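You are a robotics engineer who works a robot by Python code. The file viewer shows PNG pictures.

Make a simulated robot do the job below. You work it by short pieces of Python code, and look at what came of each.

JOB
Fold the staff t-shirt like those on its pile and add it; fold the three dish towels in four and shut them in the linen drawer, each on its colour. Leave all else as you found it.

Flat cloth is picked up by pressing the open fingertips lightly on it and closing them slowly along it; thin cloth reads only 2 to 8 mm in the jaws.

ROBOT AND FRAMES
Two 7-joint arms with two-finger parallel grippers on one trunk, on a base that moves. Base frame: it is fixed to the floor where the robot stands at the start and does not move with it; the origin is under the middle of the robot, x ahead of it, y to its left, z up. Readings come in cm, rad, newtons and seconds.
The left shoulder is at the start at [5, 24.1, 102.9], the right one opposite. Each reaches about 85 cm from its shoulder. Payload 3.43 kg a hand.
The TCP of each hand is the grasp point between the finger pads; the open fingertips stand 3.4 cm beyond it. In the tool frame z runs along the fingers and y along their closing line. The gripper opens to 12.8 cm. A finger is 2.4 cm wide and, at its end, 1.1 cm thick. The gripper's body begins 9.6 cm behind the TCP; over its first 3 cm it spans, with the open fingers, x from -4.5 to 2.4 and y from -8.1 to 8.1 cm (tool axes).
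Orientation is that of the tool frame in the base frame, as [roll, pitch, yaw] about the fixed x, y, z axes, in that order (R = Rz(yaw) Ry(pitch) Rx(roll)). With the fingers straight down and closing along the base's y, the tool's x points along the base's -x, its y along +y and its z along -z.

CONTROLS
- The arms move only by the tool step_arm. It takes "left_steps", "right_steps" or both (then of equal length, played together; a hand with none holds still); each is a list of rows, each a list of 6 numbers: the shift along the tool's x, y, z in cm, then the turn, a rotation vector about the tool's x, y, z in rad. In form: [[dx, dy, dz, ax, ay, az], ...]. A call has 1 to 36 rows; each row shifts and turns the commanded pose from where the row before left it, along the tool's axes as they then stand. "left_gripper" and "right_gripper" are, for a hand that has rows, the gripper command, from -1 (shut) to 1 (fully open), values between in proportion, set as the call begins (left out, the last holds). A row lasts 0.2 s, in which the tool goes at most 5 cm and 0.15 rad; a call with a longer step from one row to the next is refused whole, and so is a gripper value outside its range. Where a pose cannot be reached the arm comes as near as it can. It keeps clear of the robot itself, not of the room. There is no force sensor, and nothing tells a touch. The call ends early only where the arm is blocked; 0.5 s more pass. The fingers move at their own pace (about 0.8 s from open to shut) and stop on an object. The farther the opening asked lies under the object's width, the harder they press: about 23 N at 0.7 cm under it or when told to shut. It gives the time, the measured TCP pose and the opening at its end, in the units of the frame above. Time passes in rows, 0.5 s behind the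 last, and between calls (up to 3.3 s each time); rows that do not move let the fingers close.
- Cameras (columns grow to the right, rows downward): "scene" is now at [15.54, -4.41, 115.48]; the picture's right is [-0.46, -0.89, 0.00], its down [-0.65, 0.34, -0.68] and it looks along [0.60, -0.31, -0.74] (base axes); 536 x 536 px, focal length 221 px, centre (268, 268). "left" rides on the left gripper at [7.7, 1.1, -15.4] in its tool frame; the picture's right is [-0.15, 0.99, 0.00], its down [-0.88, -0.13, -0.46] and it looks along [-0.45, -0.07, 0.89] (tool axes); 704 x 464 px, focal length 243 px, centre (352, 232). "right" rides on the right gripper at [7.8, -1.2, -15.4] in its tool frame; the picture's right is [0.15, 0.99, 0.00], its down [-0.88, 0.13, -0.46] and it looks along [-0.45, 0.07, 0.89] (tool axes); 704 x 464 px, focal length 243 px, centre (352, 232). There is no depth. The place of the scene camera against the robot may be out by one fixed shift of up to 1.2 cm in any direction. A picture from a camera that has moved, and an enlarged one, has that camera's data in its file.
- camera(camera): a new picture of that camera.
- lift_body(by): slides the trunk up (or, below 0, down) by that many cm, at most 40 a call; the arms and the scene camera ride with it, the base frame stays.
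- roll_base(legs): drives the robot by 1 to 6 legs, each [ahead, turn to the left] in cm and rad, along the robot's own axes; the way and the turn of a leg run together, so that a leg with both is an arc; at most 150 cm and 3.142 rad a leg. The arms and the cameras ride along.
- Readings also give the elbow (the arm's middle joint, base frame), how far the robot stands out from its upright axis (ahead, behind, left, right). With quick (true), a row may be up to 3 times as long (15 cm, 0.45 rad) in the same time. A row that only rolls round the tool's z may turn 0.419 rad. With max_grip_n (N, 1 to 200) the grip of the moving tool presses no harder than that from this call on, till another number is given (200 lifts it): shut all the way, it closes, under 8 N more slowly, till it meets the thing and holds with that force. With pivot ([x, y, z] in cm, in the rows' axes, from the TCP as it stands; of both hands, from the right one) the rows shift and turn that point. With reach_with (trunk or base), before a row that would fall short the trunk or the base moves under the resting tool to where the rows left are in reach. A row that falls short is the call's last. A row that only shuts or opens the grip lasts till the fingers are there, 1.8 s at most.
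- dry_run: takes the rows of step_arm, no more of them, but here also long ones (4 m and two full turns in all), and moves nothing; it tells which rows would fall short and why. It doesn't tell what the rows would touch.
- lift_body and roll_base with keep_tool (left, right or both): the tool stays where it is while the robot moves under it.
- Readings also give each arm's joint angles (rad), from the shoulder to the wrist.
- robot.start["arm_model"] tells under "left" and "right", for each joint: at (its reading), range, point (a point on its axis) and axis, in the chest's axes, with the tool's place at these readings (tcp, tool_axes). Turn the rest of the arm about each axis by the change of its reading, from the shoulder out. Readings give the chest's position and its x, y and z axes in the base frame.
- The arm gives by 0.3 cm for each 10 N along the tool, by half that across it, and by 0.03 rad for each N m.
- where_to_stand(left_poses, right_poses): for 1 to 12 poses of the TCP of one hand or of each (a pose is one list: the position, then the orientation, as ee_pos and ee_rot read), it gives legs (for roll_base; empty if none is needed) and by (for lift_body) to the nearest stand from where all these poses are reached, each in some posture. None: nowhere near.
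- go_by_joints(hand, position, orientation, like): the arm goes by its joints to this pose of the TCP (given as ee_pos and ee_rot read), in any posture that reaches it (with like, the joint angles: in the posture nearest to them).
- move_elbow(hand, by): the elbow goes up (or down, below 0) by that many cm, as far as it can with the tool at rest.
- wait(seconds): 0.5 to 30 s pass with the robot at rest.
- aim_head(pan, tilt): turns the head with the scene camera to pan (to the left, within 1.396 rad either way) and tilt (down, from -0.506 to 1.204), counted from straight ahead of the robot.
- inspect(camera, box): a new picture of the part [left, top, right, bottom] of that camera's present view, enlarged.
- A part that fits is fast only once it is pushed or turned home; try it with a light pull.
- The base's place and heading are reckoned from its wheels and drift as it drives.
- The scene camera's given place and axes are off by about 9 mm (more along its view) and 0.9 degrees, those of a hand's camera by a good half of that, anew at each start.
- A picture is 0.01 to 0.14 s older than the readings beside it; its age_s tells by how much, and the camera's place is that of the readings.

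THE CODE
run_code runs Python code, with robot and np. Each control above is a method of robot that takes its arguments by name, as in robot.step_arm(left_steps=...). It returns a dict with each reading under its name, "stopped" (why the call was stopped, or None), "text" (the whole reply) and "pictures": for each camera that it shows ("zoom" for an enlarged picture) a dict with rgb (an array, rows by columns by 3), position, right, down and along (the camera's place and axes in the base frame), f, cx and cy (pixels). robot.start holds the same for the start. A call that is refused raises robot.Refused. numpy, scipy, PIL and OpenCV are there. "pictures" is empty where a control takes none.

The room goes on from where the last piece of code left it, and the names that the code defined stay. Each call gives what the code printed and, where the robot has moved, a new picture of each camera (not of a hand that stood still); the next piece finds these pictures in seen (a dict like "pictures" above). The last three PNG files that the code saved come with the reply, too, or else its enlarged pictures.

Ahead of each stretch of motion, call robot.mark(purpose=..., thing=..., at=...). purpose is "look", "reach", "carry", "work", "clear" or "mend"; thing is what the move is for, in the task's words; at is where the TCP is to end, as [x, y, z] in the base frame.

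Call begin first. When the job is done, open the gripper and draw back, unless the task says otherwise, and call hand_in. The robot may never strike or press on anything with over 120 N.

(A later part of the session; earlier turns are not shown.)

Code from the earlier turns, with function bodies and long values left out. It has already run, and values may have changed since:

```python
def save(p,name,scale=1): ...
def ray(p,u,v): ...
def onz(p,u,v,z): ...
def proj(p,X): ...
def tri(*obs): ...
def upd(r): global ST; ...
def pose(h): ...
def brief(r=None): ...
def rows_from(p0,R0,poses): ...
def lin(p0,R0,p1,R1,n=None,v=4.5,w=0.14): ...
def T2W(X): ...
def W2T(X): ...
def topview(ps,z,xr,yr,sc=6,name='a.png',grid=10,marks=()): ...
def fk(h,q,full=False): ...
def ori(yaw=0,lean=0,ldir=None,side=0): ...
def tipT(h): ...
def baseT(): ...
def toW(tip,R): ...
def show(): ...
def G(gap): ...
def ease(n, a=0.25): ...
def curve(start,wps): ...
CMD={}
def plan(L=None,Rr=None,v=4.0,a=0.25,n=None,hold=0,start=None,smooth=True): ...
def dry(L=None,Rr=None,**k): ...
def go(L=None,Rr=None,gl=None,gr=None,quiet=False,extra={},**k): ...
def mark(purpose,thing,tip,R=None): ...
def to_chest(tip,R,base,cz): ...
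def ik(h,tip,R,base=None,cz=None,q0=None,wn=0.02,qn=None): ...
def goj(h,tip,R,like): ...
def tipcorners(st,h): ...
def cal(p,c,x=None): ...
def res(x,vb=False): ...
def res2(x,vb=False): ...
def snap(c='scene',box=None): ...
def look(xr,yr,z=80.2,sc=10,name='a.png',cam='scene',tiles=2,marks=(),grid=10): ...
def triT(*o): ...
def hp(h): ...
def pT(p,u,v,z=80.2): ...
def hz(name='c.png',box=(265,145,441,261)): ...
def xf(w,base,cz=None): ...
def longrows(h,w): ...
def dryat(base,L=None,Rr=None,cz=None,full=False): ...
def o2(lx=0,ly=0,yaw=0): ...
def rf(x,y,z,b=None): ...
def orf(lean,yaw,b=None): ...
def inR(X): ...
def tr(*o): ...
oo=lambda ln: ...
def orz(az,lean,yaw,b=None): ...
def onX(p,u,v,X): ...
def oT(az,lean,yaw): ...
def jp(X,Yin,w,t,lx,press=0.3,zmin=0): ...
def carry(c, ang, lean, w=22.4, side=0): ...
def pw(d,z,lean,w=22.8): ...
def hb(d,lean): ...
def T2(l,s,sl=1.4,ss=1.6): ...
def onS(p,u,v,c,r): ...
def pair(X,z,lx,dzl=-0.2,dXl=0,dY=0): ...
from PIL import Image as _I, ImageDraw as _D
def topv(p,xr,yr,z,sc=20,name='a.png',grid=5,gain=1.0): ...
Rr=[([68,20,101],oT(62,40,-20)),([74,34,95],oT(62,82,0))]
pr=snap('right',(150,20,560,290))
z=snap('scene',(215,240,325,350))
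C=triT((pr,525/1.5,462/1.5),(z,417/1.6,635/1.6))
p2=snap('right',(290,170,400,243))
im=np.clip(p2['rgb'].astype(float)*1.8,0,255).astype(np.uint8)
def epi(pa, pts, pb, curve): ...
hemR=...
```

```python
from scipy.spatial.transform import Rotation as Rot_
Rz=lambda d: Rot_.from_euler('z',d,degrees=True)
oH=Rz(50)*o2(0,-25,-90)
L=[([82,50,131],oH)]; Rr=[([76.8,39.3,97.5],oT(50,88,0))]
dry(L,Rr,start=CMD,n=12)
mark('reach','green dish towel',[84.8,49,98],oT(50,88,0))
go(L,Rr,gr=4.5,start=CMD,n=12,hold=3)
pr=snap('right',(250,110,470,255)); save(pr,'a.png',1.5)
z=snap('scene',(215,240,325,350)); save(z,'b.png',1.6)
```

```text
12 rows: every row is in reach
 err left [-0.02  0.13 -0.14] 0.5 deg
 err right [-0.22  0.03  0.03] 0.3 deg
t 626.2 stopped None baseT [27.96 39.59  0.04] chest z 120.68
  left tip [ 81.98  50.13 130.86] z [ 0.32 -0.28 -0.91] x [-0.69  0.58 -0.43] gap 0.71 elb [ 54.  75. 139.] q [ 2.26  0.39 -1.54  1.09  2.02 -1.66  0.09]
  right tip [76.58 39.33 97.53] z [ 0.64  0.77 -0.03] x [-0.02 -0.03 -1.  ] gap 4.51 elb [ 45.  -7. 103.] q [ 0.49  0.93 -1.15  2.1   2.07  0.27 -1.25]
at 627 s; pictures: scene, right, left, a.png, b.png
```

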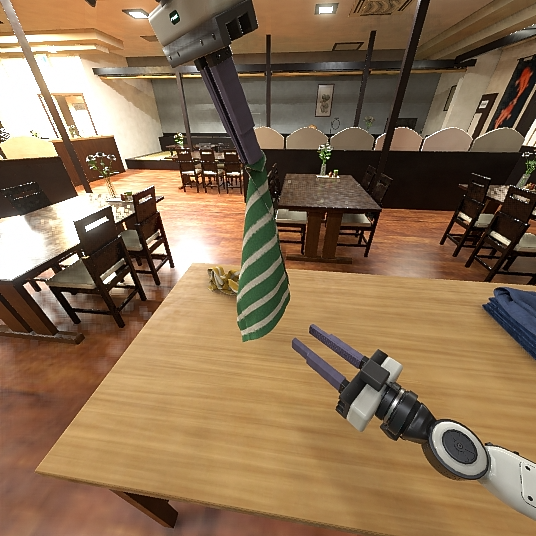

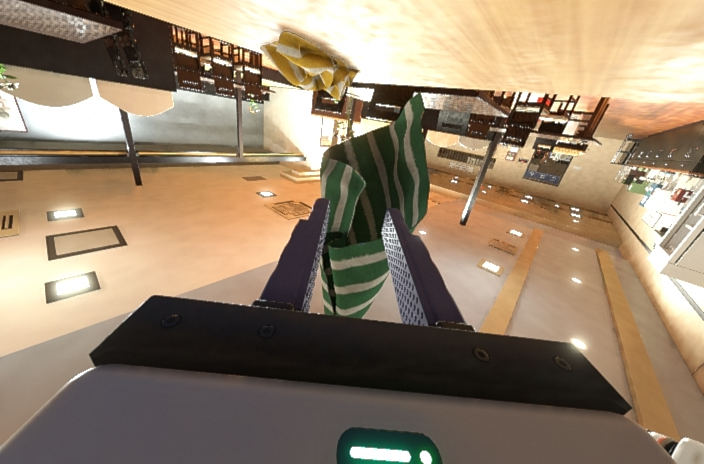

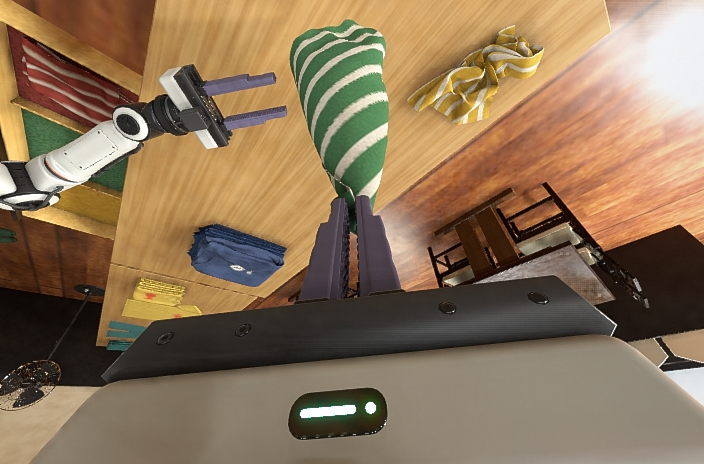

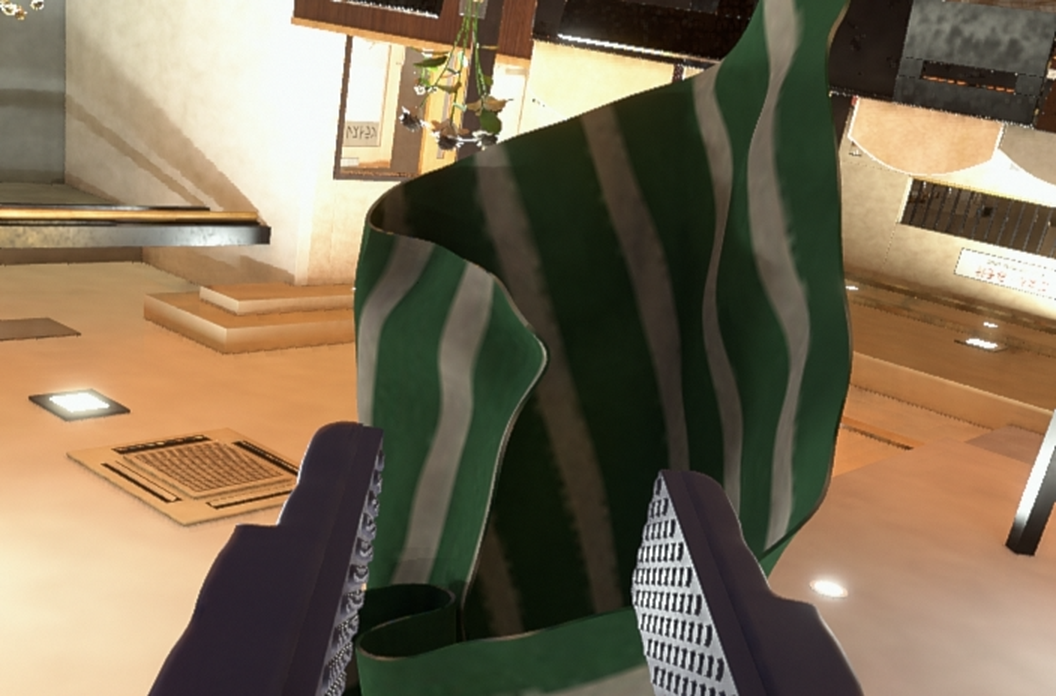

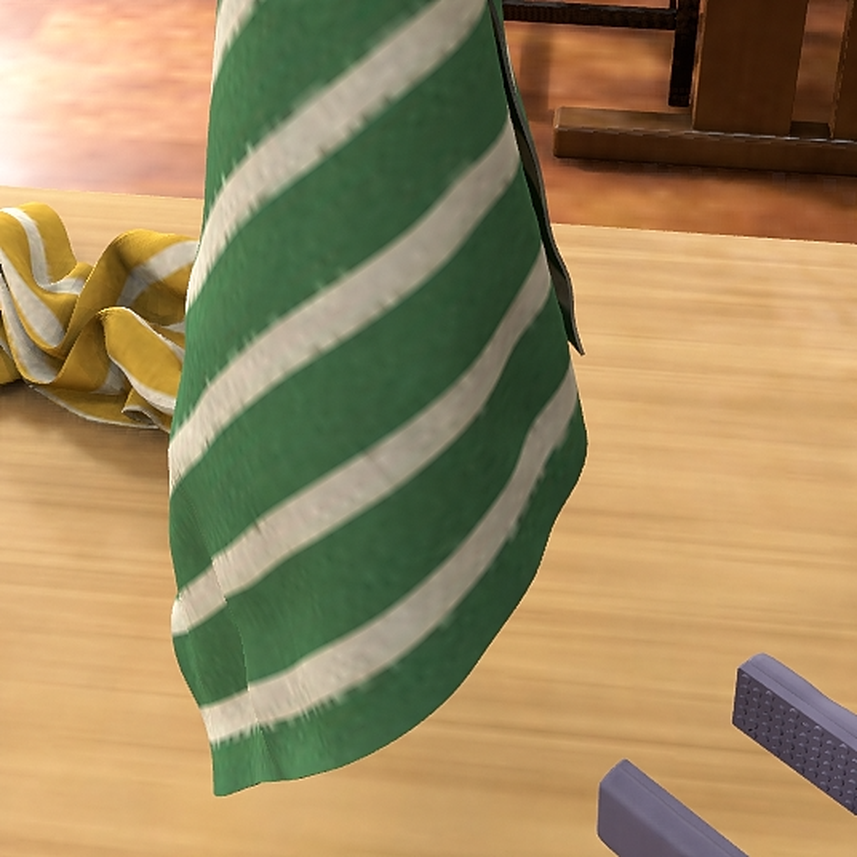

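```python
pr=snap('right',(300,140,410,213)); im=np.clip(pr['rgb'].astype(float)*1.6,0,255).astype(np.uint8); _I.fromarray(im).save('a.png')
piv=np.array([81.95,50.08,130.8]); Cp=piv+Rz(50).apply(C[0]-np.array([81.9,50.02,130.71])); print(Cp, proj(pr,Cp))
for d in (-1,0,1):
    q=Cp+d*np.array([0.64,0.77,0]); print(d,proj(pr,q))
```

```text
[83.21 47.05 96.74] [1399.25  350.64]
-1 [1415.43  361.07]
0 [1399.25  350.64]
1 [1383.87  340.72]
at 627 s; pictures: a.png
```

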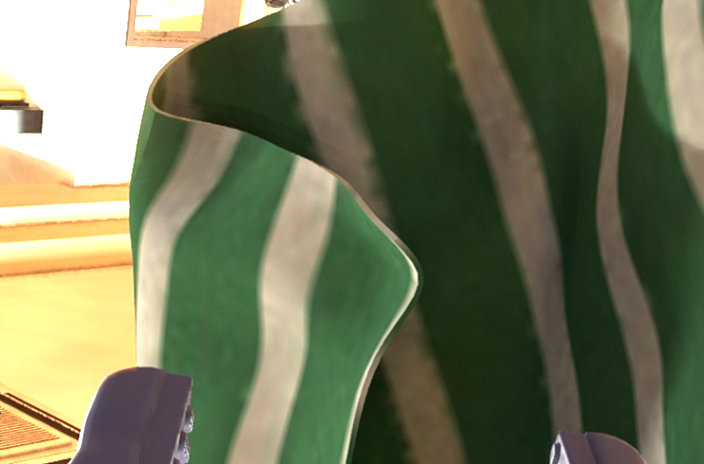

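```python
print(proj(pr,T2W(Cp)))
cam=W2T(np.array(pr['position']))
def near(p,u,v,Q):
    c=W2T(np.array(p['position'])); q=pT(p,u,v,c[2]+10); d=(q-c)/np.linalg.norm(q-c)
    return c+d*((Q-c)@d)
print(near(pr,416,272,Cp), 'stripe1 end at z96.4',pT(pr,316,167,96.3),'stripe2',pT(pr,215,125,96.2))
t,R=tipT('right'); Rm=R.as_matrix()
print('corner in tool',Rm.T@(near(pr,416,272,Cp)-t))
for k in range(3):
    p=snap('right',(300,140,410,213)); _I.fromarray(np.clip(p['rgb'].astype(float)*1.6,0,255).astype(np.uint8)).save('abc'[k]+'.png')
```

```text
[366.92 235.84]
[82.31 47.54 97.22] stripe1 end at z96.4 [86.45 49.28 96.3 ] stripe2 [89.87 49.79 96.2 ]
corner in tool [-0.03  0.9   9.98]
at 627 s; pictures: a.png, b.png, c.png
```

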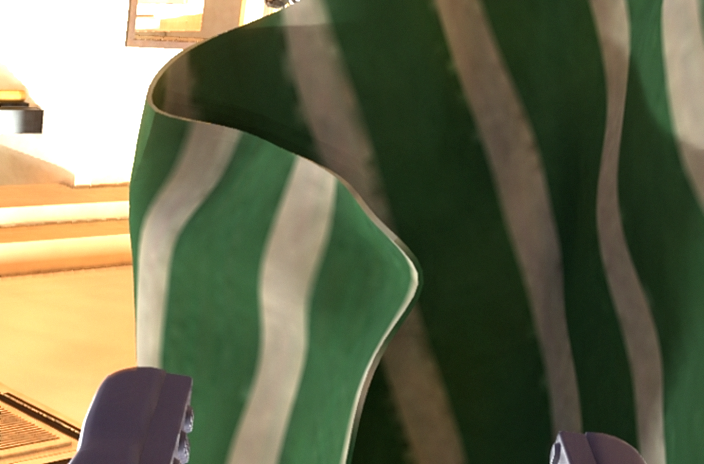

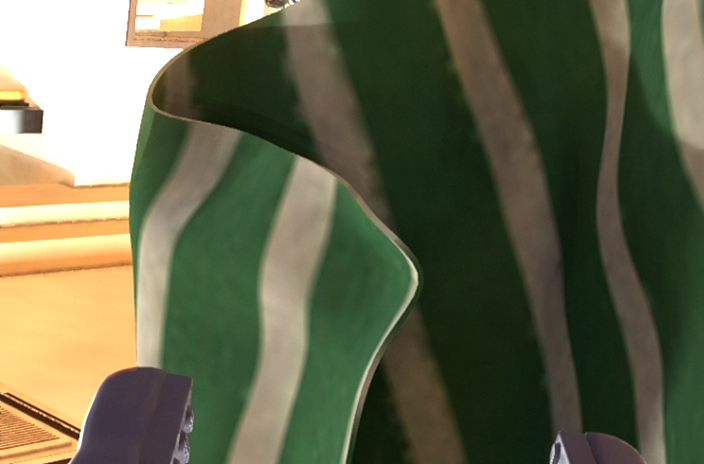

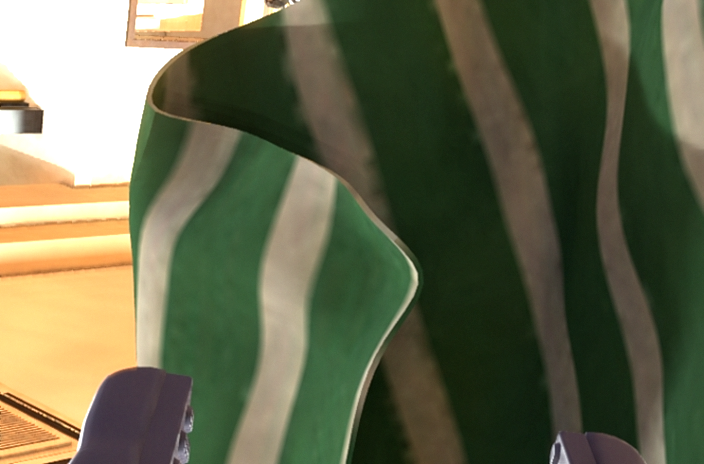

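```python
oC=oT(50,88,0); dvec=oC.as_matrix()[:,2]
tip1=np.array([76.8,39.3,97.5])+6.5*dvec; tip1[2]=98.1
go(None,[(tip1,oC)],start=CMD,v=2,hold=1)
p3=snap('right',(300,140,410,213)); _I.fromarray(np.clip(p3['rgb'].astype(float)*1.6,0,255).astype(np.uint8)).save('a.png')
z=snap('scene',(225,260,325,360)); save(z,'b.png',1.3)
```

```text
err right [-0.25  0.1   0.04] 0.4 deg
t 628.0 stopped None baseT [27.96 39.59  0.04] chest z 120.68
  left tip [ 81.97  50.11 130.86] z [ 0.32 -0.28 -0.91] x [-0.69  0.58 -0.42] gap 0.71 elb [ 54.  75. 139.] q [ 2.26  0.39 -1.54  1.09  2.02 -1.66  0.09]
  right tip [80.72 44.38 98.14] z [ 0.64  0.77 -0.04] x [-0.02 -0.03 -1.  ] gap 4.51 elb [ 51.  -4. 103.] q [ 0.72  0.76 -1.31  1.96  2.29  0.33 -1.38]
at 628 s; pictures: scene, right, a.png, b.png
```

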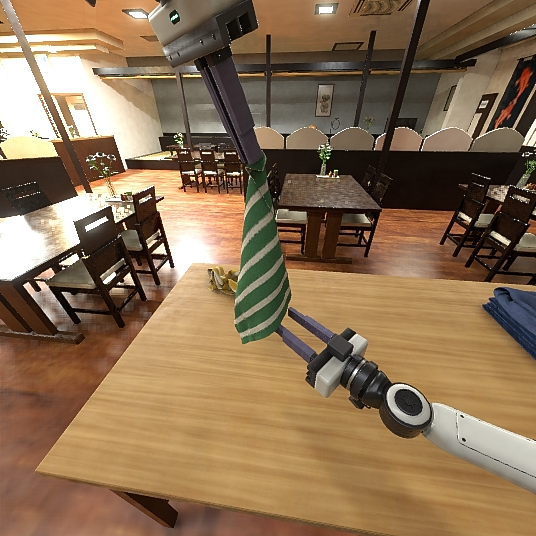

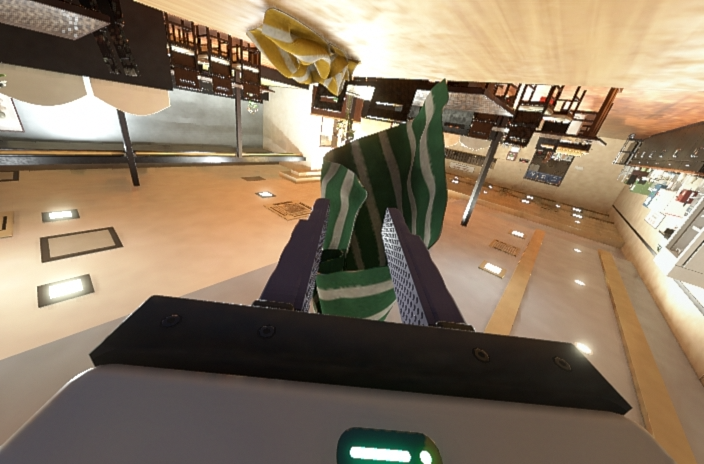

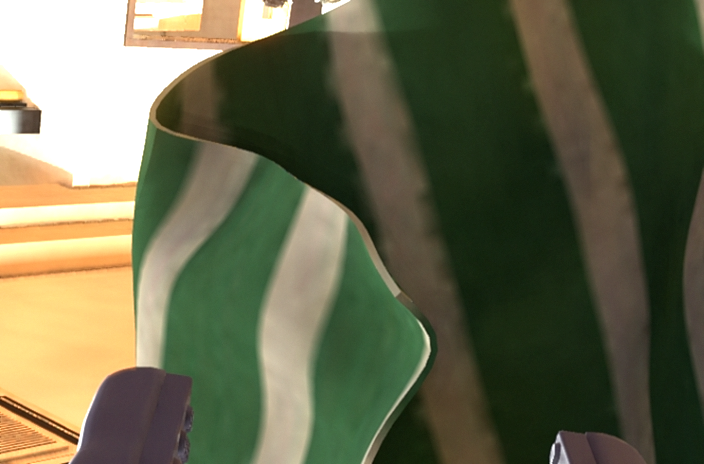

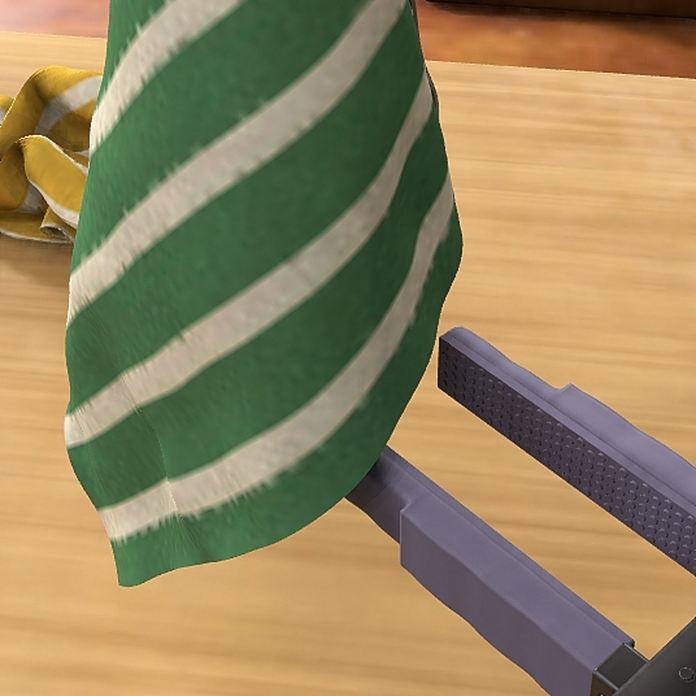

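```python
t,R=tipT('right'); Rm=R.as_matrix()
for nm,a_,b_ in [('corner',(392,238),(400,293)),('bulge',(419,278),(432,340)),('s1 a',(336,177),(349,211)),('s1 b',(296,156),(305,185)),('s2',(240,131),(258,155))]:
    q=triT((pr,*a_),(p3,*b_)); print(nm,q,np.round(Rm.T@(q[0]-t),2))
for zz in (96.4,96.7,97.0): print(zz,np.round(Rm.T@(pT(p3,400,293,zz)-t),2))
```

```text
corner (array([83.34, 48.03, 96.88]), [0.0, 0.0]) [1.09 0.34 4.52]
bulge (array([83.51, 49.41, 97.83]), [0.01, 0.01]) [0.09 1.09 5.66]
s1 a (array([83.63, 46.61, 95.69]), [0.15, 0.15]) [ 2.32 -0.79  3.66]
s1 b (array([83.87, 45.76, 95.34]), [0.2, 0.2]) [ 2.69 -1.51  3.17]
s2 (array([69.41, 28.1 , 91.36]), [0.31, 0.31]) [  7.5   -1.73 -19.49]
96.4 [1.64 0.17 2.55]
96.7 [1.3  0.28 3.78]
97.0 [0.95 0.38 5.02]
at 628 s; pictures: none, as the robot has not moved
```

```python
tip2=tip1+7.0*dvec; tip2[2]=98.15
go(None,[(tip2,oC)],start=CMD,v=2,quiet=True)
p4=snap('right',(300,160,410,270)); _I.fromarray(np.clip(p4['rgb'].astype(float)*1.6,0,255).astype(np.uint8)).save('a.png'); show()
```

```text
t 629.6 stopped None baseT [27.96 39.59  0.04] chest z 120.68
  left tip [ 81.97  50.11 130.86] z [ 0.32 -0.28 -0.91] x [-0.69  0.58 -0.42] gap 0.71 elb [ 54.  75. 139.] q [ 2.26  0.39 -1.54  1.09  2.02 -1.66  0.09]
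  right tip [85.24 49.69 98.03] z [ 0.64  0.77 -0.04] x [-0.02 -0.03 -1.  ] gap 4.51 elb [ 56.   2. 103.] q [ 0.84  0.56 -1.36  1.75  2.35  0.33 -1.4 ]
at 630 s; pictures: scene, right, a.png
```

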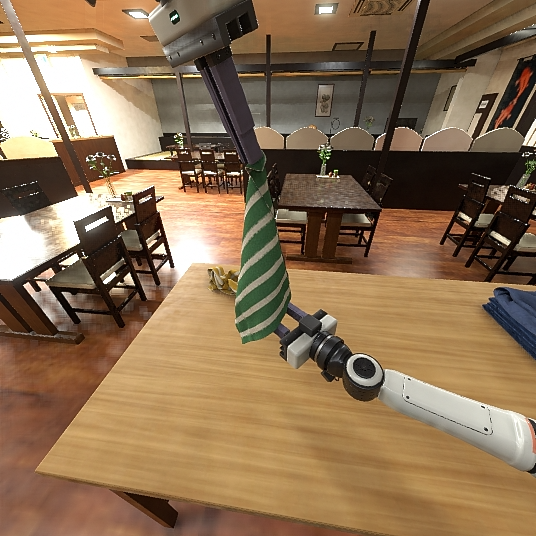

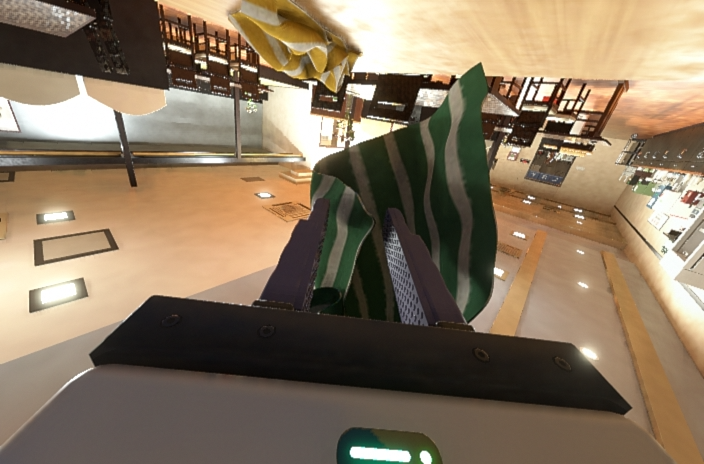

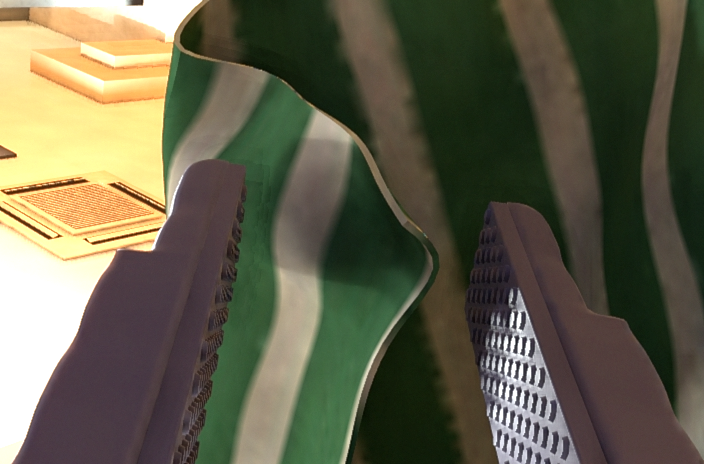

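```python
t,R=tipT('right'); Rm=R.as_matrix()
for nm,a_,b_ in [('corner',(400,293),(406,226)),('bulge',(432,340),(436,268)),('s1 a',(349,211),(356,138)),('s1 b',(305,185),(314,108)),('s2',(258,155),(270,75))]:
    q=triT((p3,*a_),(p4,*b_)); print(nm,q,np.round(Rm.T@(q[0]-t),2))
```

```text
corner (array([82.1 , 46.19, 96.37]), [0.05, 0.05]) [ 1.83  0.17 -4.63]
bulge (array([81.68, 46.56, 96.95]), [0.05, 0.05]) [ 1.24  0.73 -4.63]
s1 a (array([84.16, 47.42, 95.82]), [0.06, 0.06]) [ 2.3  -0.62 -2.35]
s1 b (array([85.53, 47.96, 95.77]), [0.07, 0.07]) [ 2.3  -1.33 -1.05]
s2 (array([86.88, 48.28, 95.6 ]), [0.1, 0.1]) [ 2.44 -2.15  0.06]
at 630 s; pictures: none, as the robot has not moved
```

```python
mark('work','green dish towel',tip2,oC)
go(None,[(tip2-0.3*dvec,oC)],gr=0,start=CMD,n=1,hold=4)
p5=snap('right',(300,160,410,270)); _I.fromarray(np.clip(p5['rgb'].astype(float)*1.6,0,255).astype(np.uint8)).save('a.png')
# plan the spread
def spread(tL,oLa,tR,oRa):
    pass
L=[([79,52,128],Rz(35)*o2(0,-25,-90)),([72,51,122],Rz(15)*o2(0,-25,-90)),([63,47.5,116],o2(0,-25,-90))]
for yawR in (90,):
    Rr=[([78,38,100],oT(55,70,30)),([71,24,106],oT(70,40,65)),([63,11.5,115],o2(0,3,90))]
    for (a_,_),(b_,_) in zip(L,Rr): print(np.linalg.norm(np.array(a_)-np.array(b_)))
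    for (_,R_) in [(0,oC)]+Rr: print(np.round(R_.as_matrix().T,2).tolist())
    dry(L,Rr,start=CMD,v=3.5,a=0.14)
```

```text
err right [-0.2  -0.03 -0.16] 0.4 deg
t 630.7 stopped None baseT [27.96 39.59  0.04] chest z 120.68
  left tip [ 81.97  50.13 130.85] z [ 0.32 -0.28 -0.91] x [-0.69  0.58 -0.42] gap 0.71 elb [ 54.  75. 139.] q [ 2.26  0.39 -1.54  1.09  2.02 -1.66  0.09]
  right tip [85.08 49.37 98.  ] z [ 0.64  0.77 -0.03] x [-0.02 -0.03 -1.  ] gap 0.16 elb [ 55.   2. 103.] q [ 0.84  0.57 -1.36  1.76  2.35  0.33 -1.4 ]
31.32091952673165
31.400636936215164
36.013886210738214
[[-0.02, -0.03, -1.0], [-0.77, 0.64, 0.0], [0.64, 0.77, -0.03]]
[[0.24, -0.53, -0.81], [-0.81, 0.36, -0.47], [0.54, 0.77, -0.34]]
[[0.74, -0.61, -0.27], [-0.63, -0.51, -0.58], [0.22, 0.6, -0.77]]
[[-0.0, -1.0, -0.05], [-1.0, 0.0, 0.0], [-0.0, 0.05, -1.0]]
26 rows: every row is in reach
at 631 s; pictures: scene, right, a.png
```

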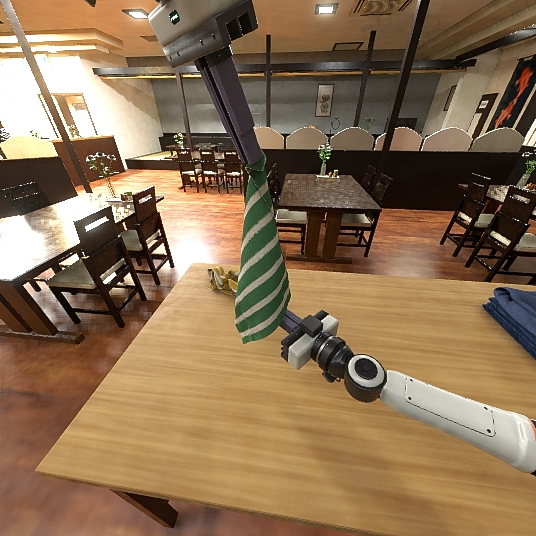

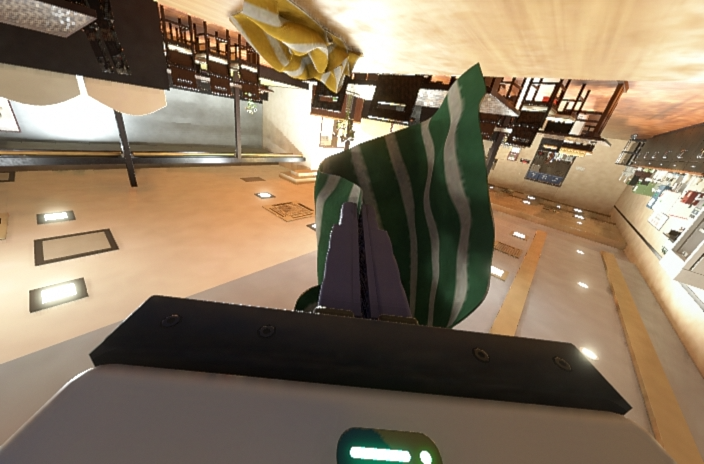

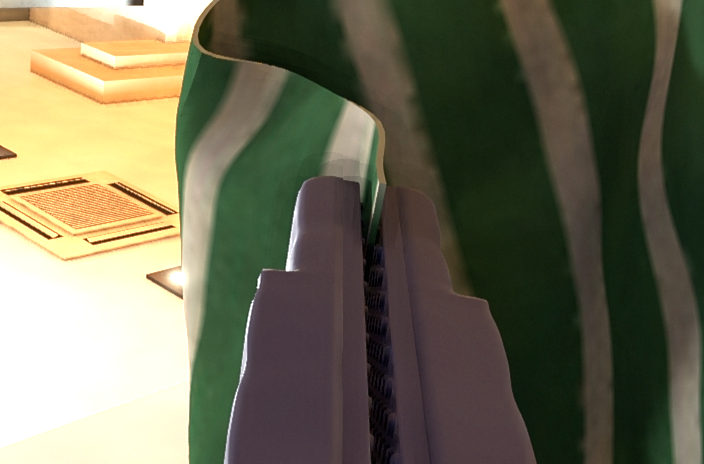

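```python
L=[([79,52,128],Rz(22)*o2(0,-25,-90)),([72,51,122],Rz(5)*o2(0,-25,-90)),([64,47,116.5],o2(0,-20,-90))]
Rr=[([81,37,100],oT(60,72,25)),([73,23,106],oT(72,40,63)),([64,12.5,115.5],o2(0,3,90))]
dry(L,Rr,start=CMD,v=3.5,a=0.14)
mark('work','green dish towel',Rr[-1][0],Rr[-1][1])
go(L,Rr,start=CMD,v=3.5,a=0.14,hold=2)
upd(robot.aim_head(pan=-0.3,tilt=0.85))
ps=snap('scene'); save(ps,'a.png',2)
```

```text
26 rows: every row is in reach
 err left [-0.2   0.22  0.05] 0.5 deg
 err right [-0.   -0.27 -0.21] 0.3 deg
t 636.9 stopped None baseT [27.96 39.59  0.04] chest z 120.69
  left tip [ 63.8   47.22 116.55] z [-0.   -0.35 -0.94] x [ 0.    0.94 -0.35] gap 0.72 elb [ 54.  83. 132.] q [ 2.03  0.69 -1.41  1.89  2.18 -1.53 -0.3 ]
  right tip [ 64.    12.23 115.29] z [-0.    0.05 -1.  ] x [ 0.   -1.   -0.05] gap 0.16 elb [ 45. -10. 133.] q [ 2.51  1.1  -1.94  1.97  2.17 -1.81 -0.65]
at 638 s; pictures: scene, right, left, a.png
```

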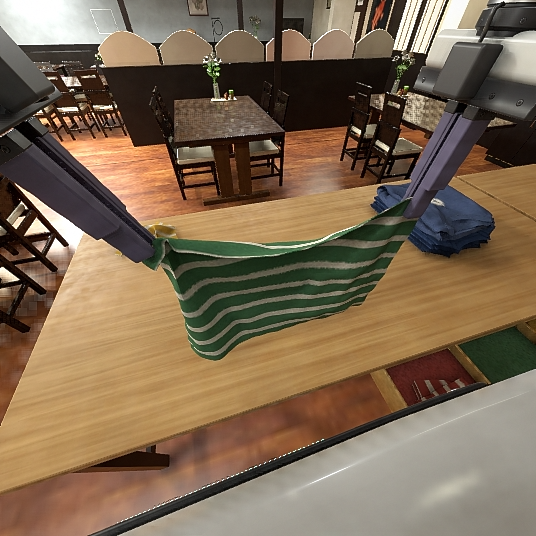

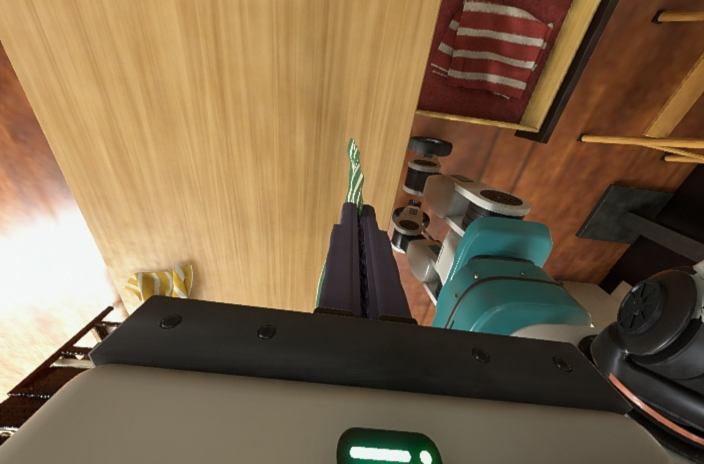

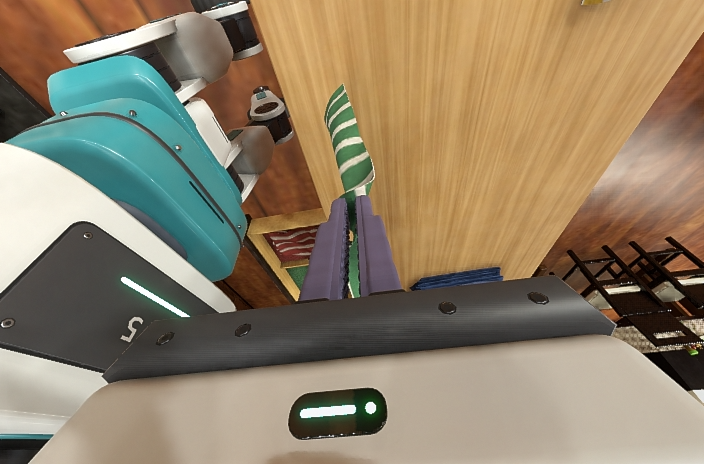

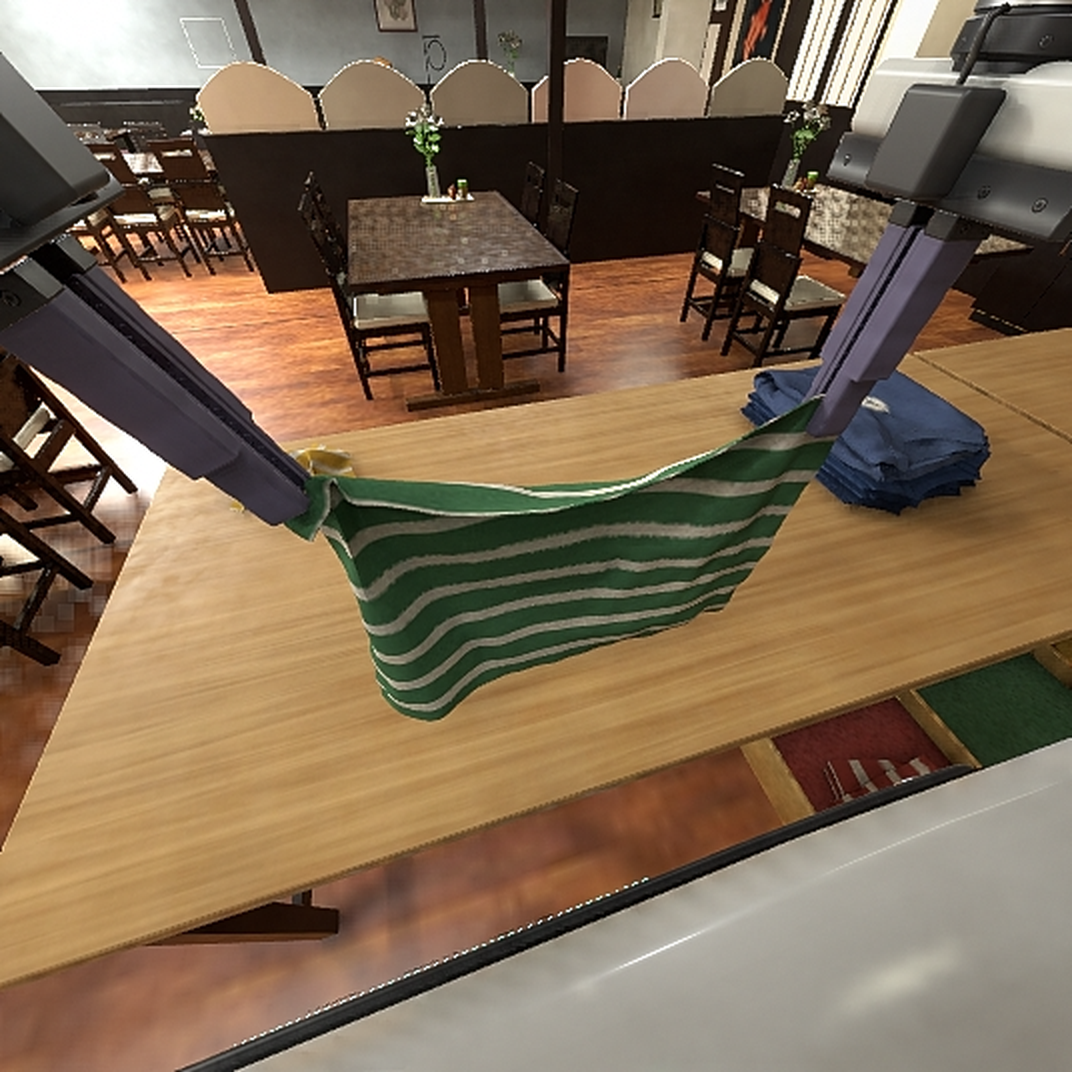

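```python
go([([64,48.5,116],o2(0,-20,-90))],[([64,11.5,115.5],o2(0,3,90))],start=CMD,v=1,hold=1)
ps=snap('scene',(130,170,430,400)); save(ps,'a.png',1.9)
pl=snap('left',(270,60,450,230)); save(pl,'b.png',1.3)
z=snap('scene',(130,215,200,285)); save(z,'c.png',1.3)
```

```text
err left [-0.19  0.17 -0.13] 0.7 deg
 err right [-0.05 -0.19  0.02] 0.3 deg
t 639.2 stopped None baseT [27.96 39.59  0.04] chest z 120.69
  left tip [ 63.81  48.67 115.87] z [-0.   -0.35 -0.94] x [ 0.    0.94 -0.35] gap 0.24 elb [ 53.  84. 131.] q [ 2.01  0.74 -1.41  1.92  2.17 -1.54 -0.33]
  right tip [ 63.95  11.31 115.52] z [-0.    0.05 -1.  ] x [ 0.   -1.   -0.05] gap 0.16 elb [ 45. -11. 132.] q [ 2.51  1.12 -1.94  1.96  2.15 -1.84 -0.68]
at 641 s; pictures: scene, right, left, a.png, b.png, c.png
```

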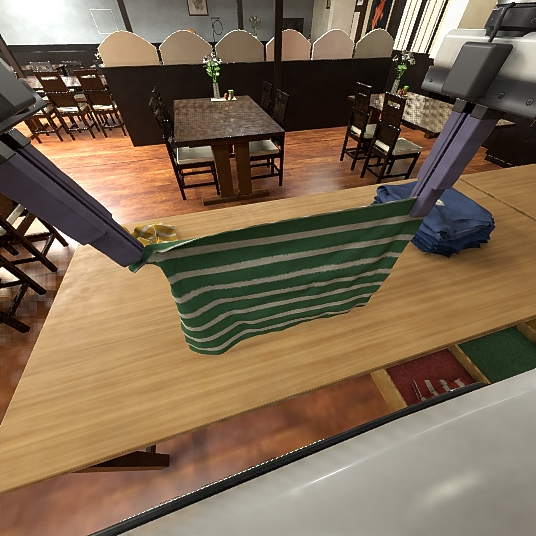

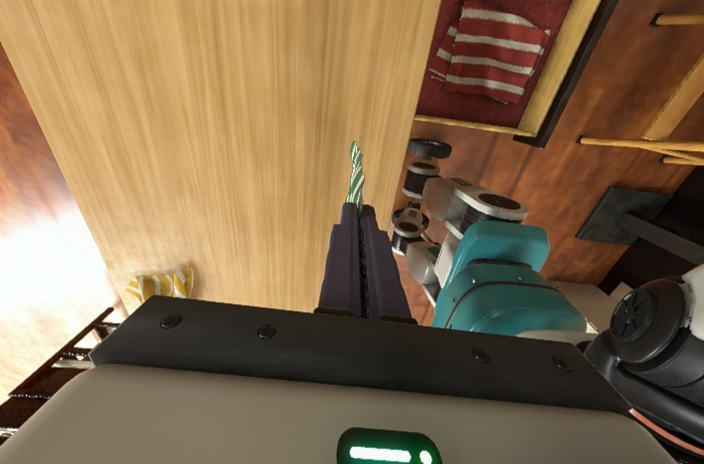

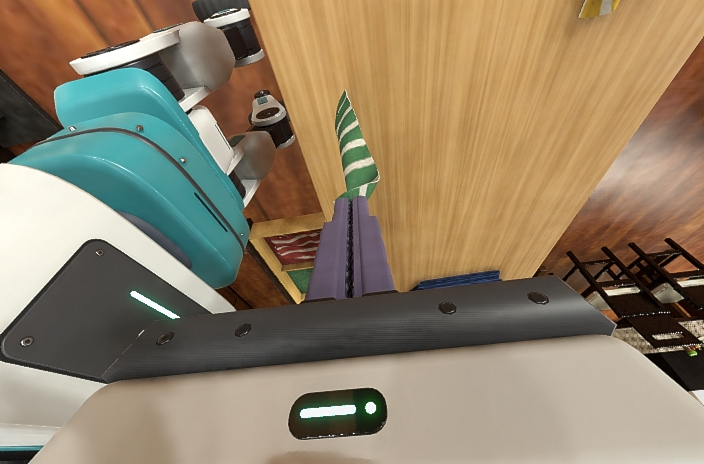

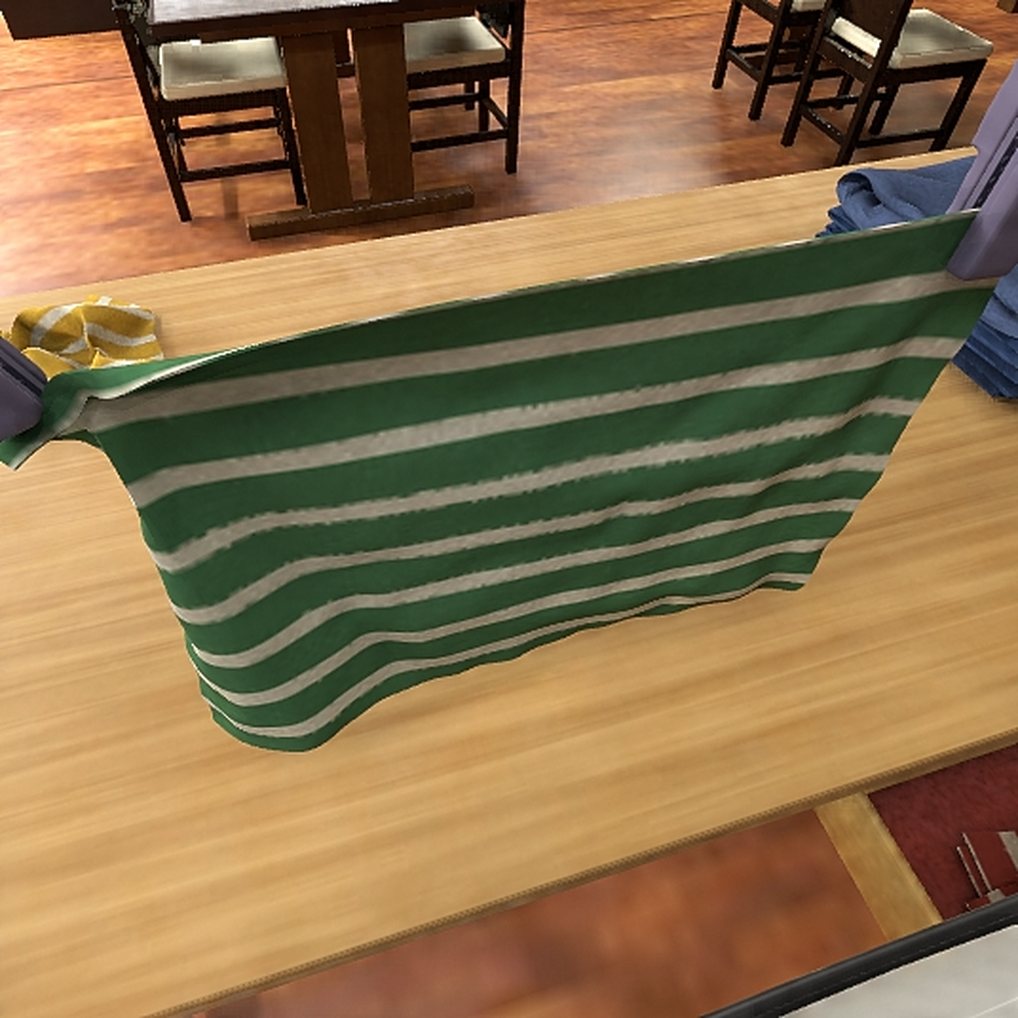

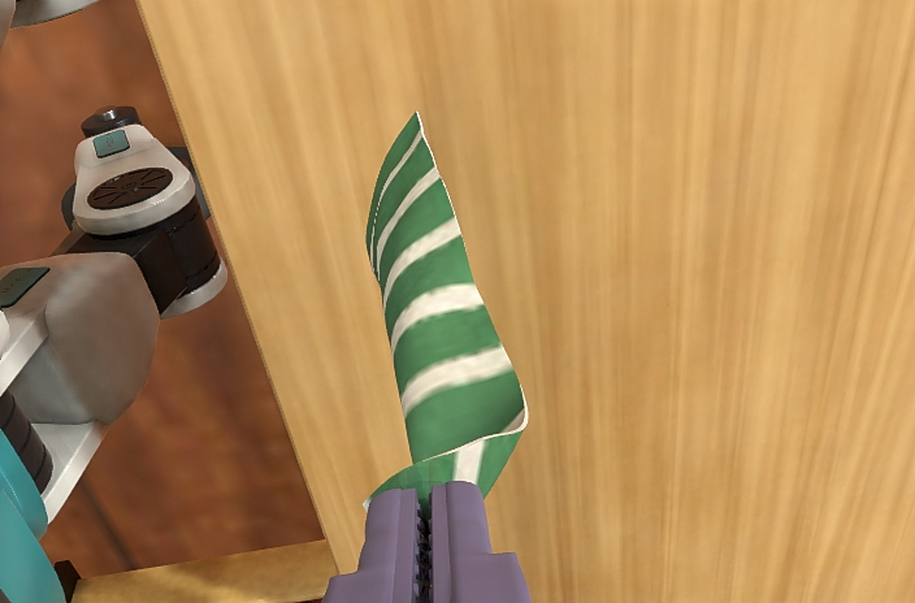

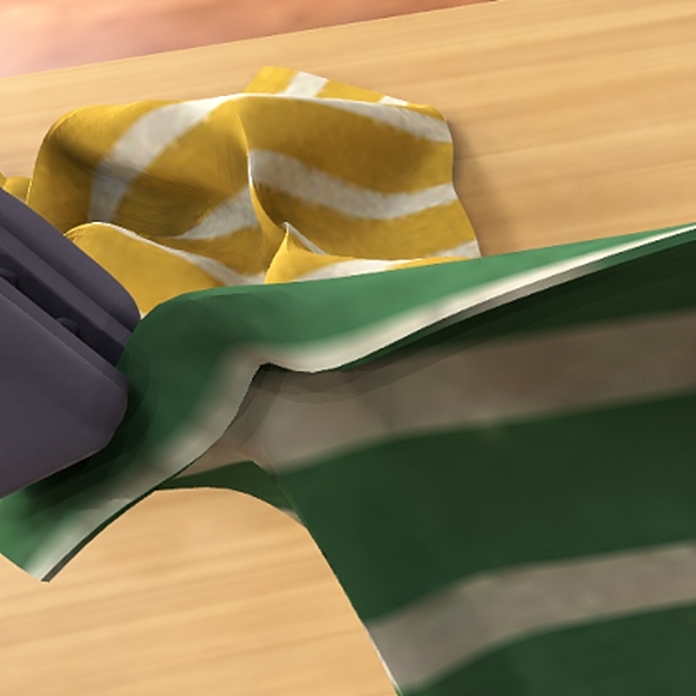

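```python
print('BL',triT((ps,213/1.9,718/1.9),(pl,418/1.3,112/1.3)))
print('bulge',triT((ps,305/1.9,751/1.9),(pl,367/1.3,240/1.3)))
pr=snap('right',(300,110,420,220)); save(pr,'a.png',1)
pf=snap('right'); print('BR',triT((ps,803/1.9,588/1.9),(pf,355,141)))
print('left edge stripes',[np.round(triT((ps,a/1.9,b/1.9),(pl,c/1.3,d/1.3))[0],1).tolist() for a,b,c,d in [(202,700,421,130),(195,660,437,175),(187,640,457,225)]])
```

```text
BL (array([64.72, 48.79, 89.4 ]), [0.06, 0.06])
bulge (array([61.41, 43.61, 89.36]), [0.03, 0.03])
BR (array([64.21,  9.93, 89.76]), [0.31, 0.31])
left edge stripes [[64.8, 48.8, 91.8], [65.2, 48.3, 95.5], [65.4, 47.7, 98.1]]
at 641 s; pictures: a.png
```

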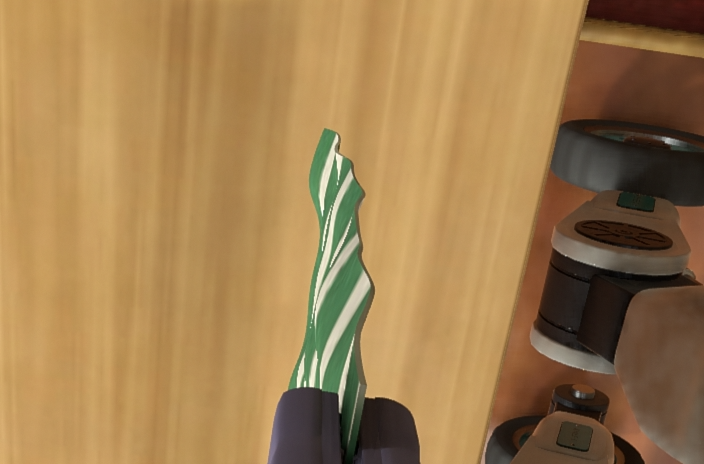

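```python
YL,YR=48.3,11.6
def pair(X,z,lx=0,ly=-20,dzl=0.4,dXl=0):
    return ([X+dXl,YL,z+dzl],o2(0,ly,-90)),([X,YR,z],o2(lx,3,90))
W=[pair(64.5,106.5),pair(73,101),pair(81.5,93.5),pair(90,86)]
dry([w[0] for w in W],[w[1] for w in W],start=CMD,v=3)
mark('work','green dish towel',W[-1][1][0],W[-1][1][1])
go([w[0] for w in W],[w[1] for w in W],start=CMD,v=3.0)
look((55,100),(0,60),sc=14,grid=5)
z2=snap('left',(230,100,410,219)); save(z2,'b.png',1)
```

```text
17 rows: every row is in reach
 err left [-0.23 -0.21 -0.15] 0.5 deg
 err right [-0.2  -0.04 -0.06] 0.3 deg
t 644.9 stopped None baseT [27.96 39.59  0.04] chest z 120.68
  left tip [89.77 48.09 86.25] z [-0.   -0.35 -0.94] x [ 0.    0.94 -0.35] gap 0.24 elb [ 62.  69. 116.] q [ 1.43  0.18 -1.61  0.67  1.87 -1.28 -1.2 ]
  right tip [89.8  11.56 85.94] z [-0.    0.05 -1.  ] x [ 0.   -1.   -0.05] gap 0.16 elb [ 62.   2. 122.] q [ 1.64  0.54 -2.06  0.91  1.96 -1.24 -1.25]
at 645 s; pictures: scene, right, left, a.png, b.png
```

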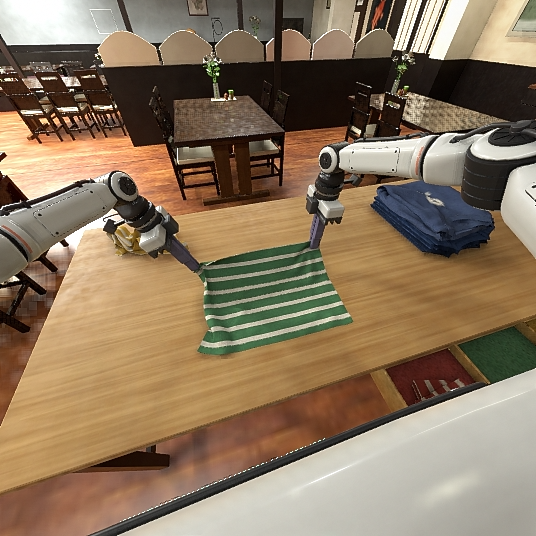

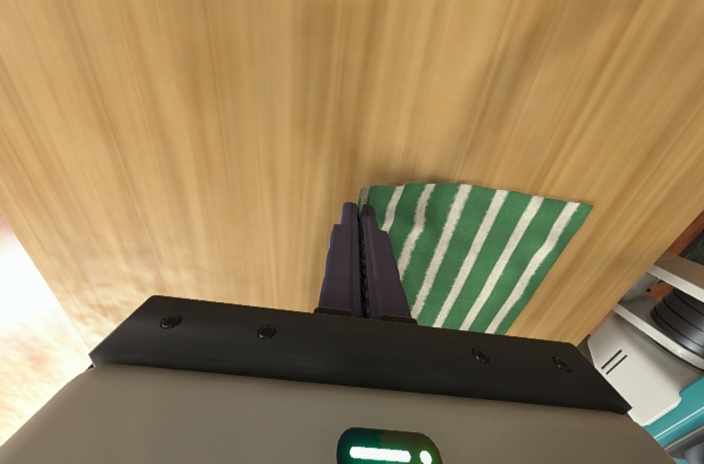

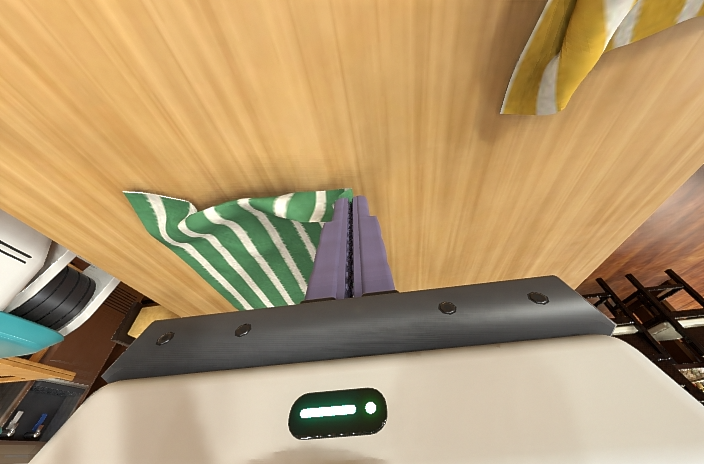

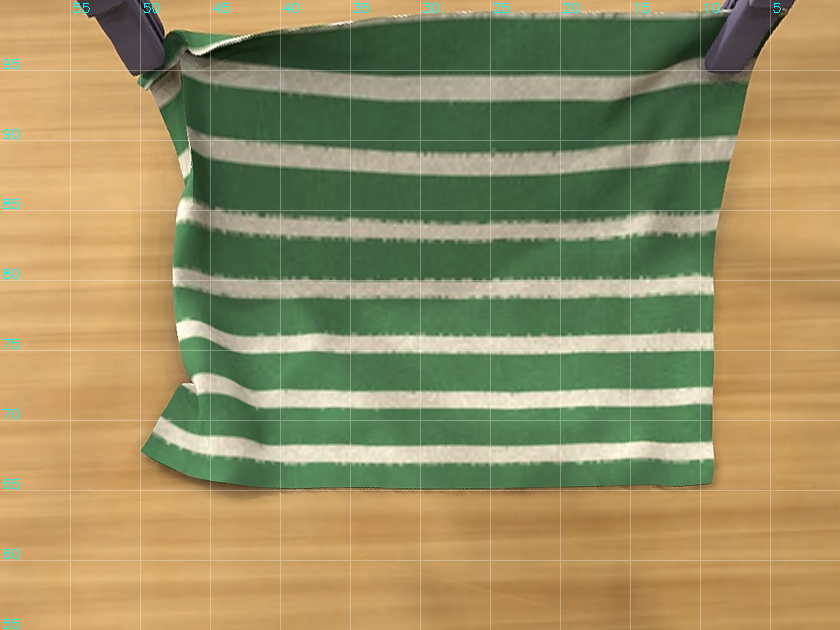

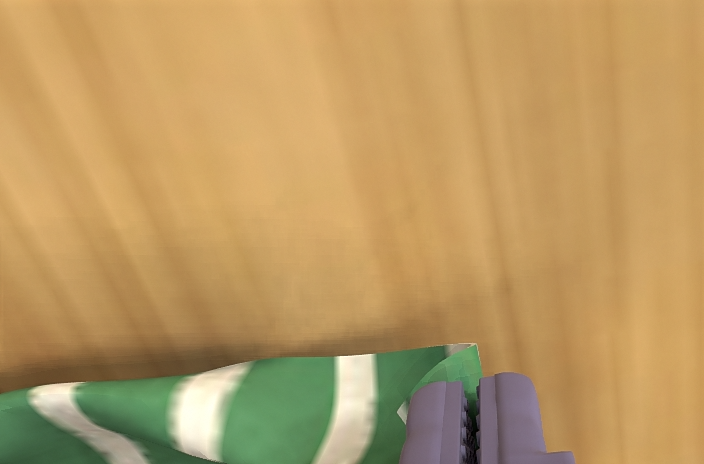

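```python
z2=snap('left',(110,160,360,325)); save(z2,'b.png',1.4)
z=snap('scene',(175,255,280,360)); save(z,'a.png',1.5)
```

```text
at 645 s; pictures: b.png, a.png
```

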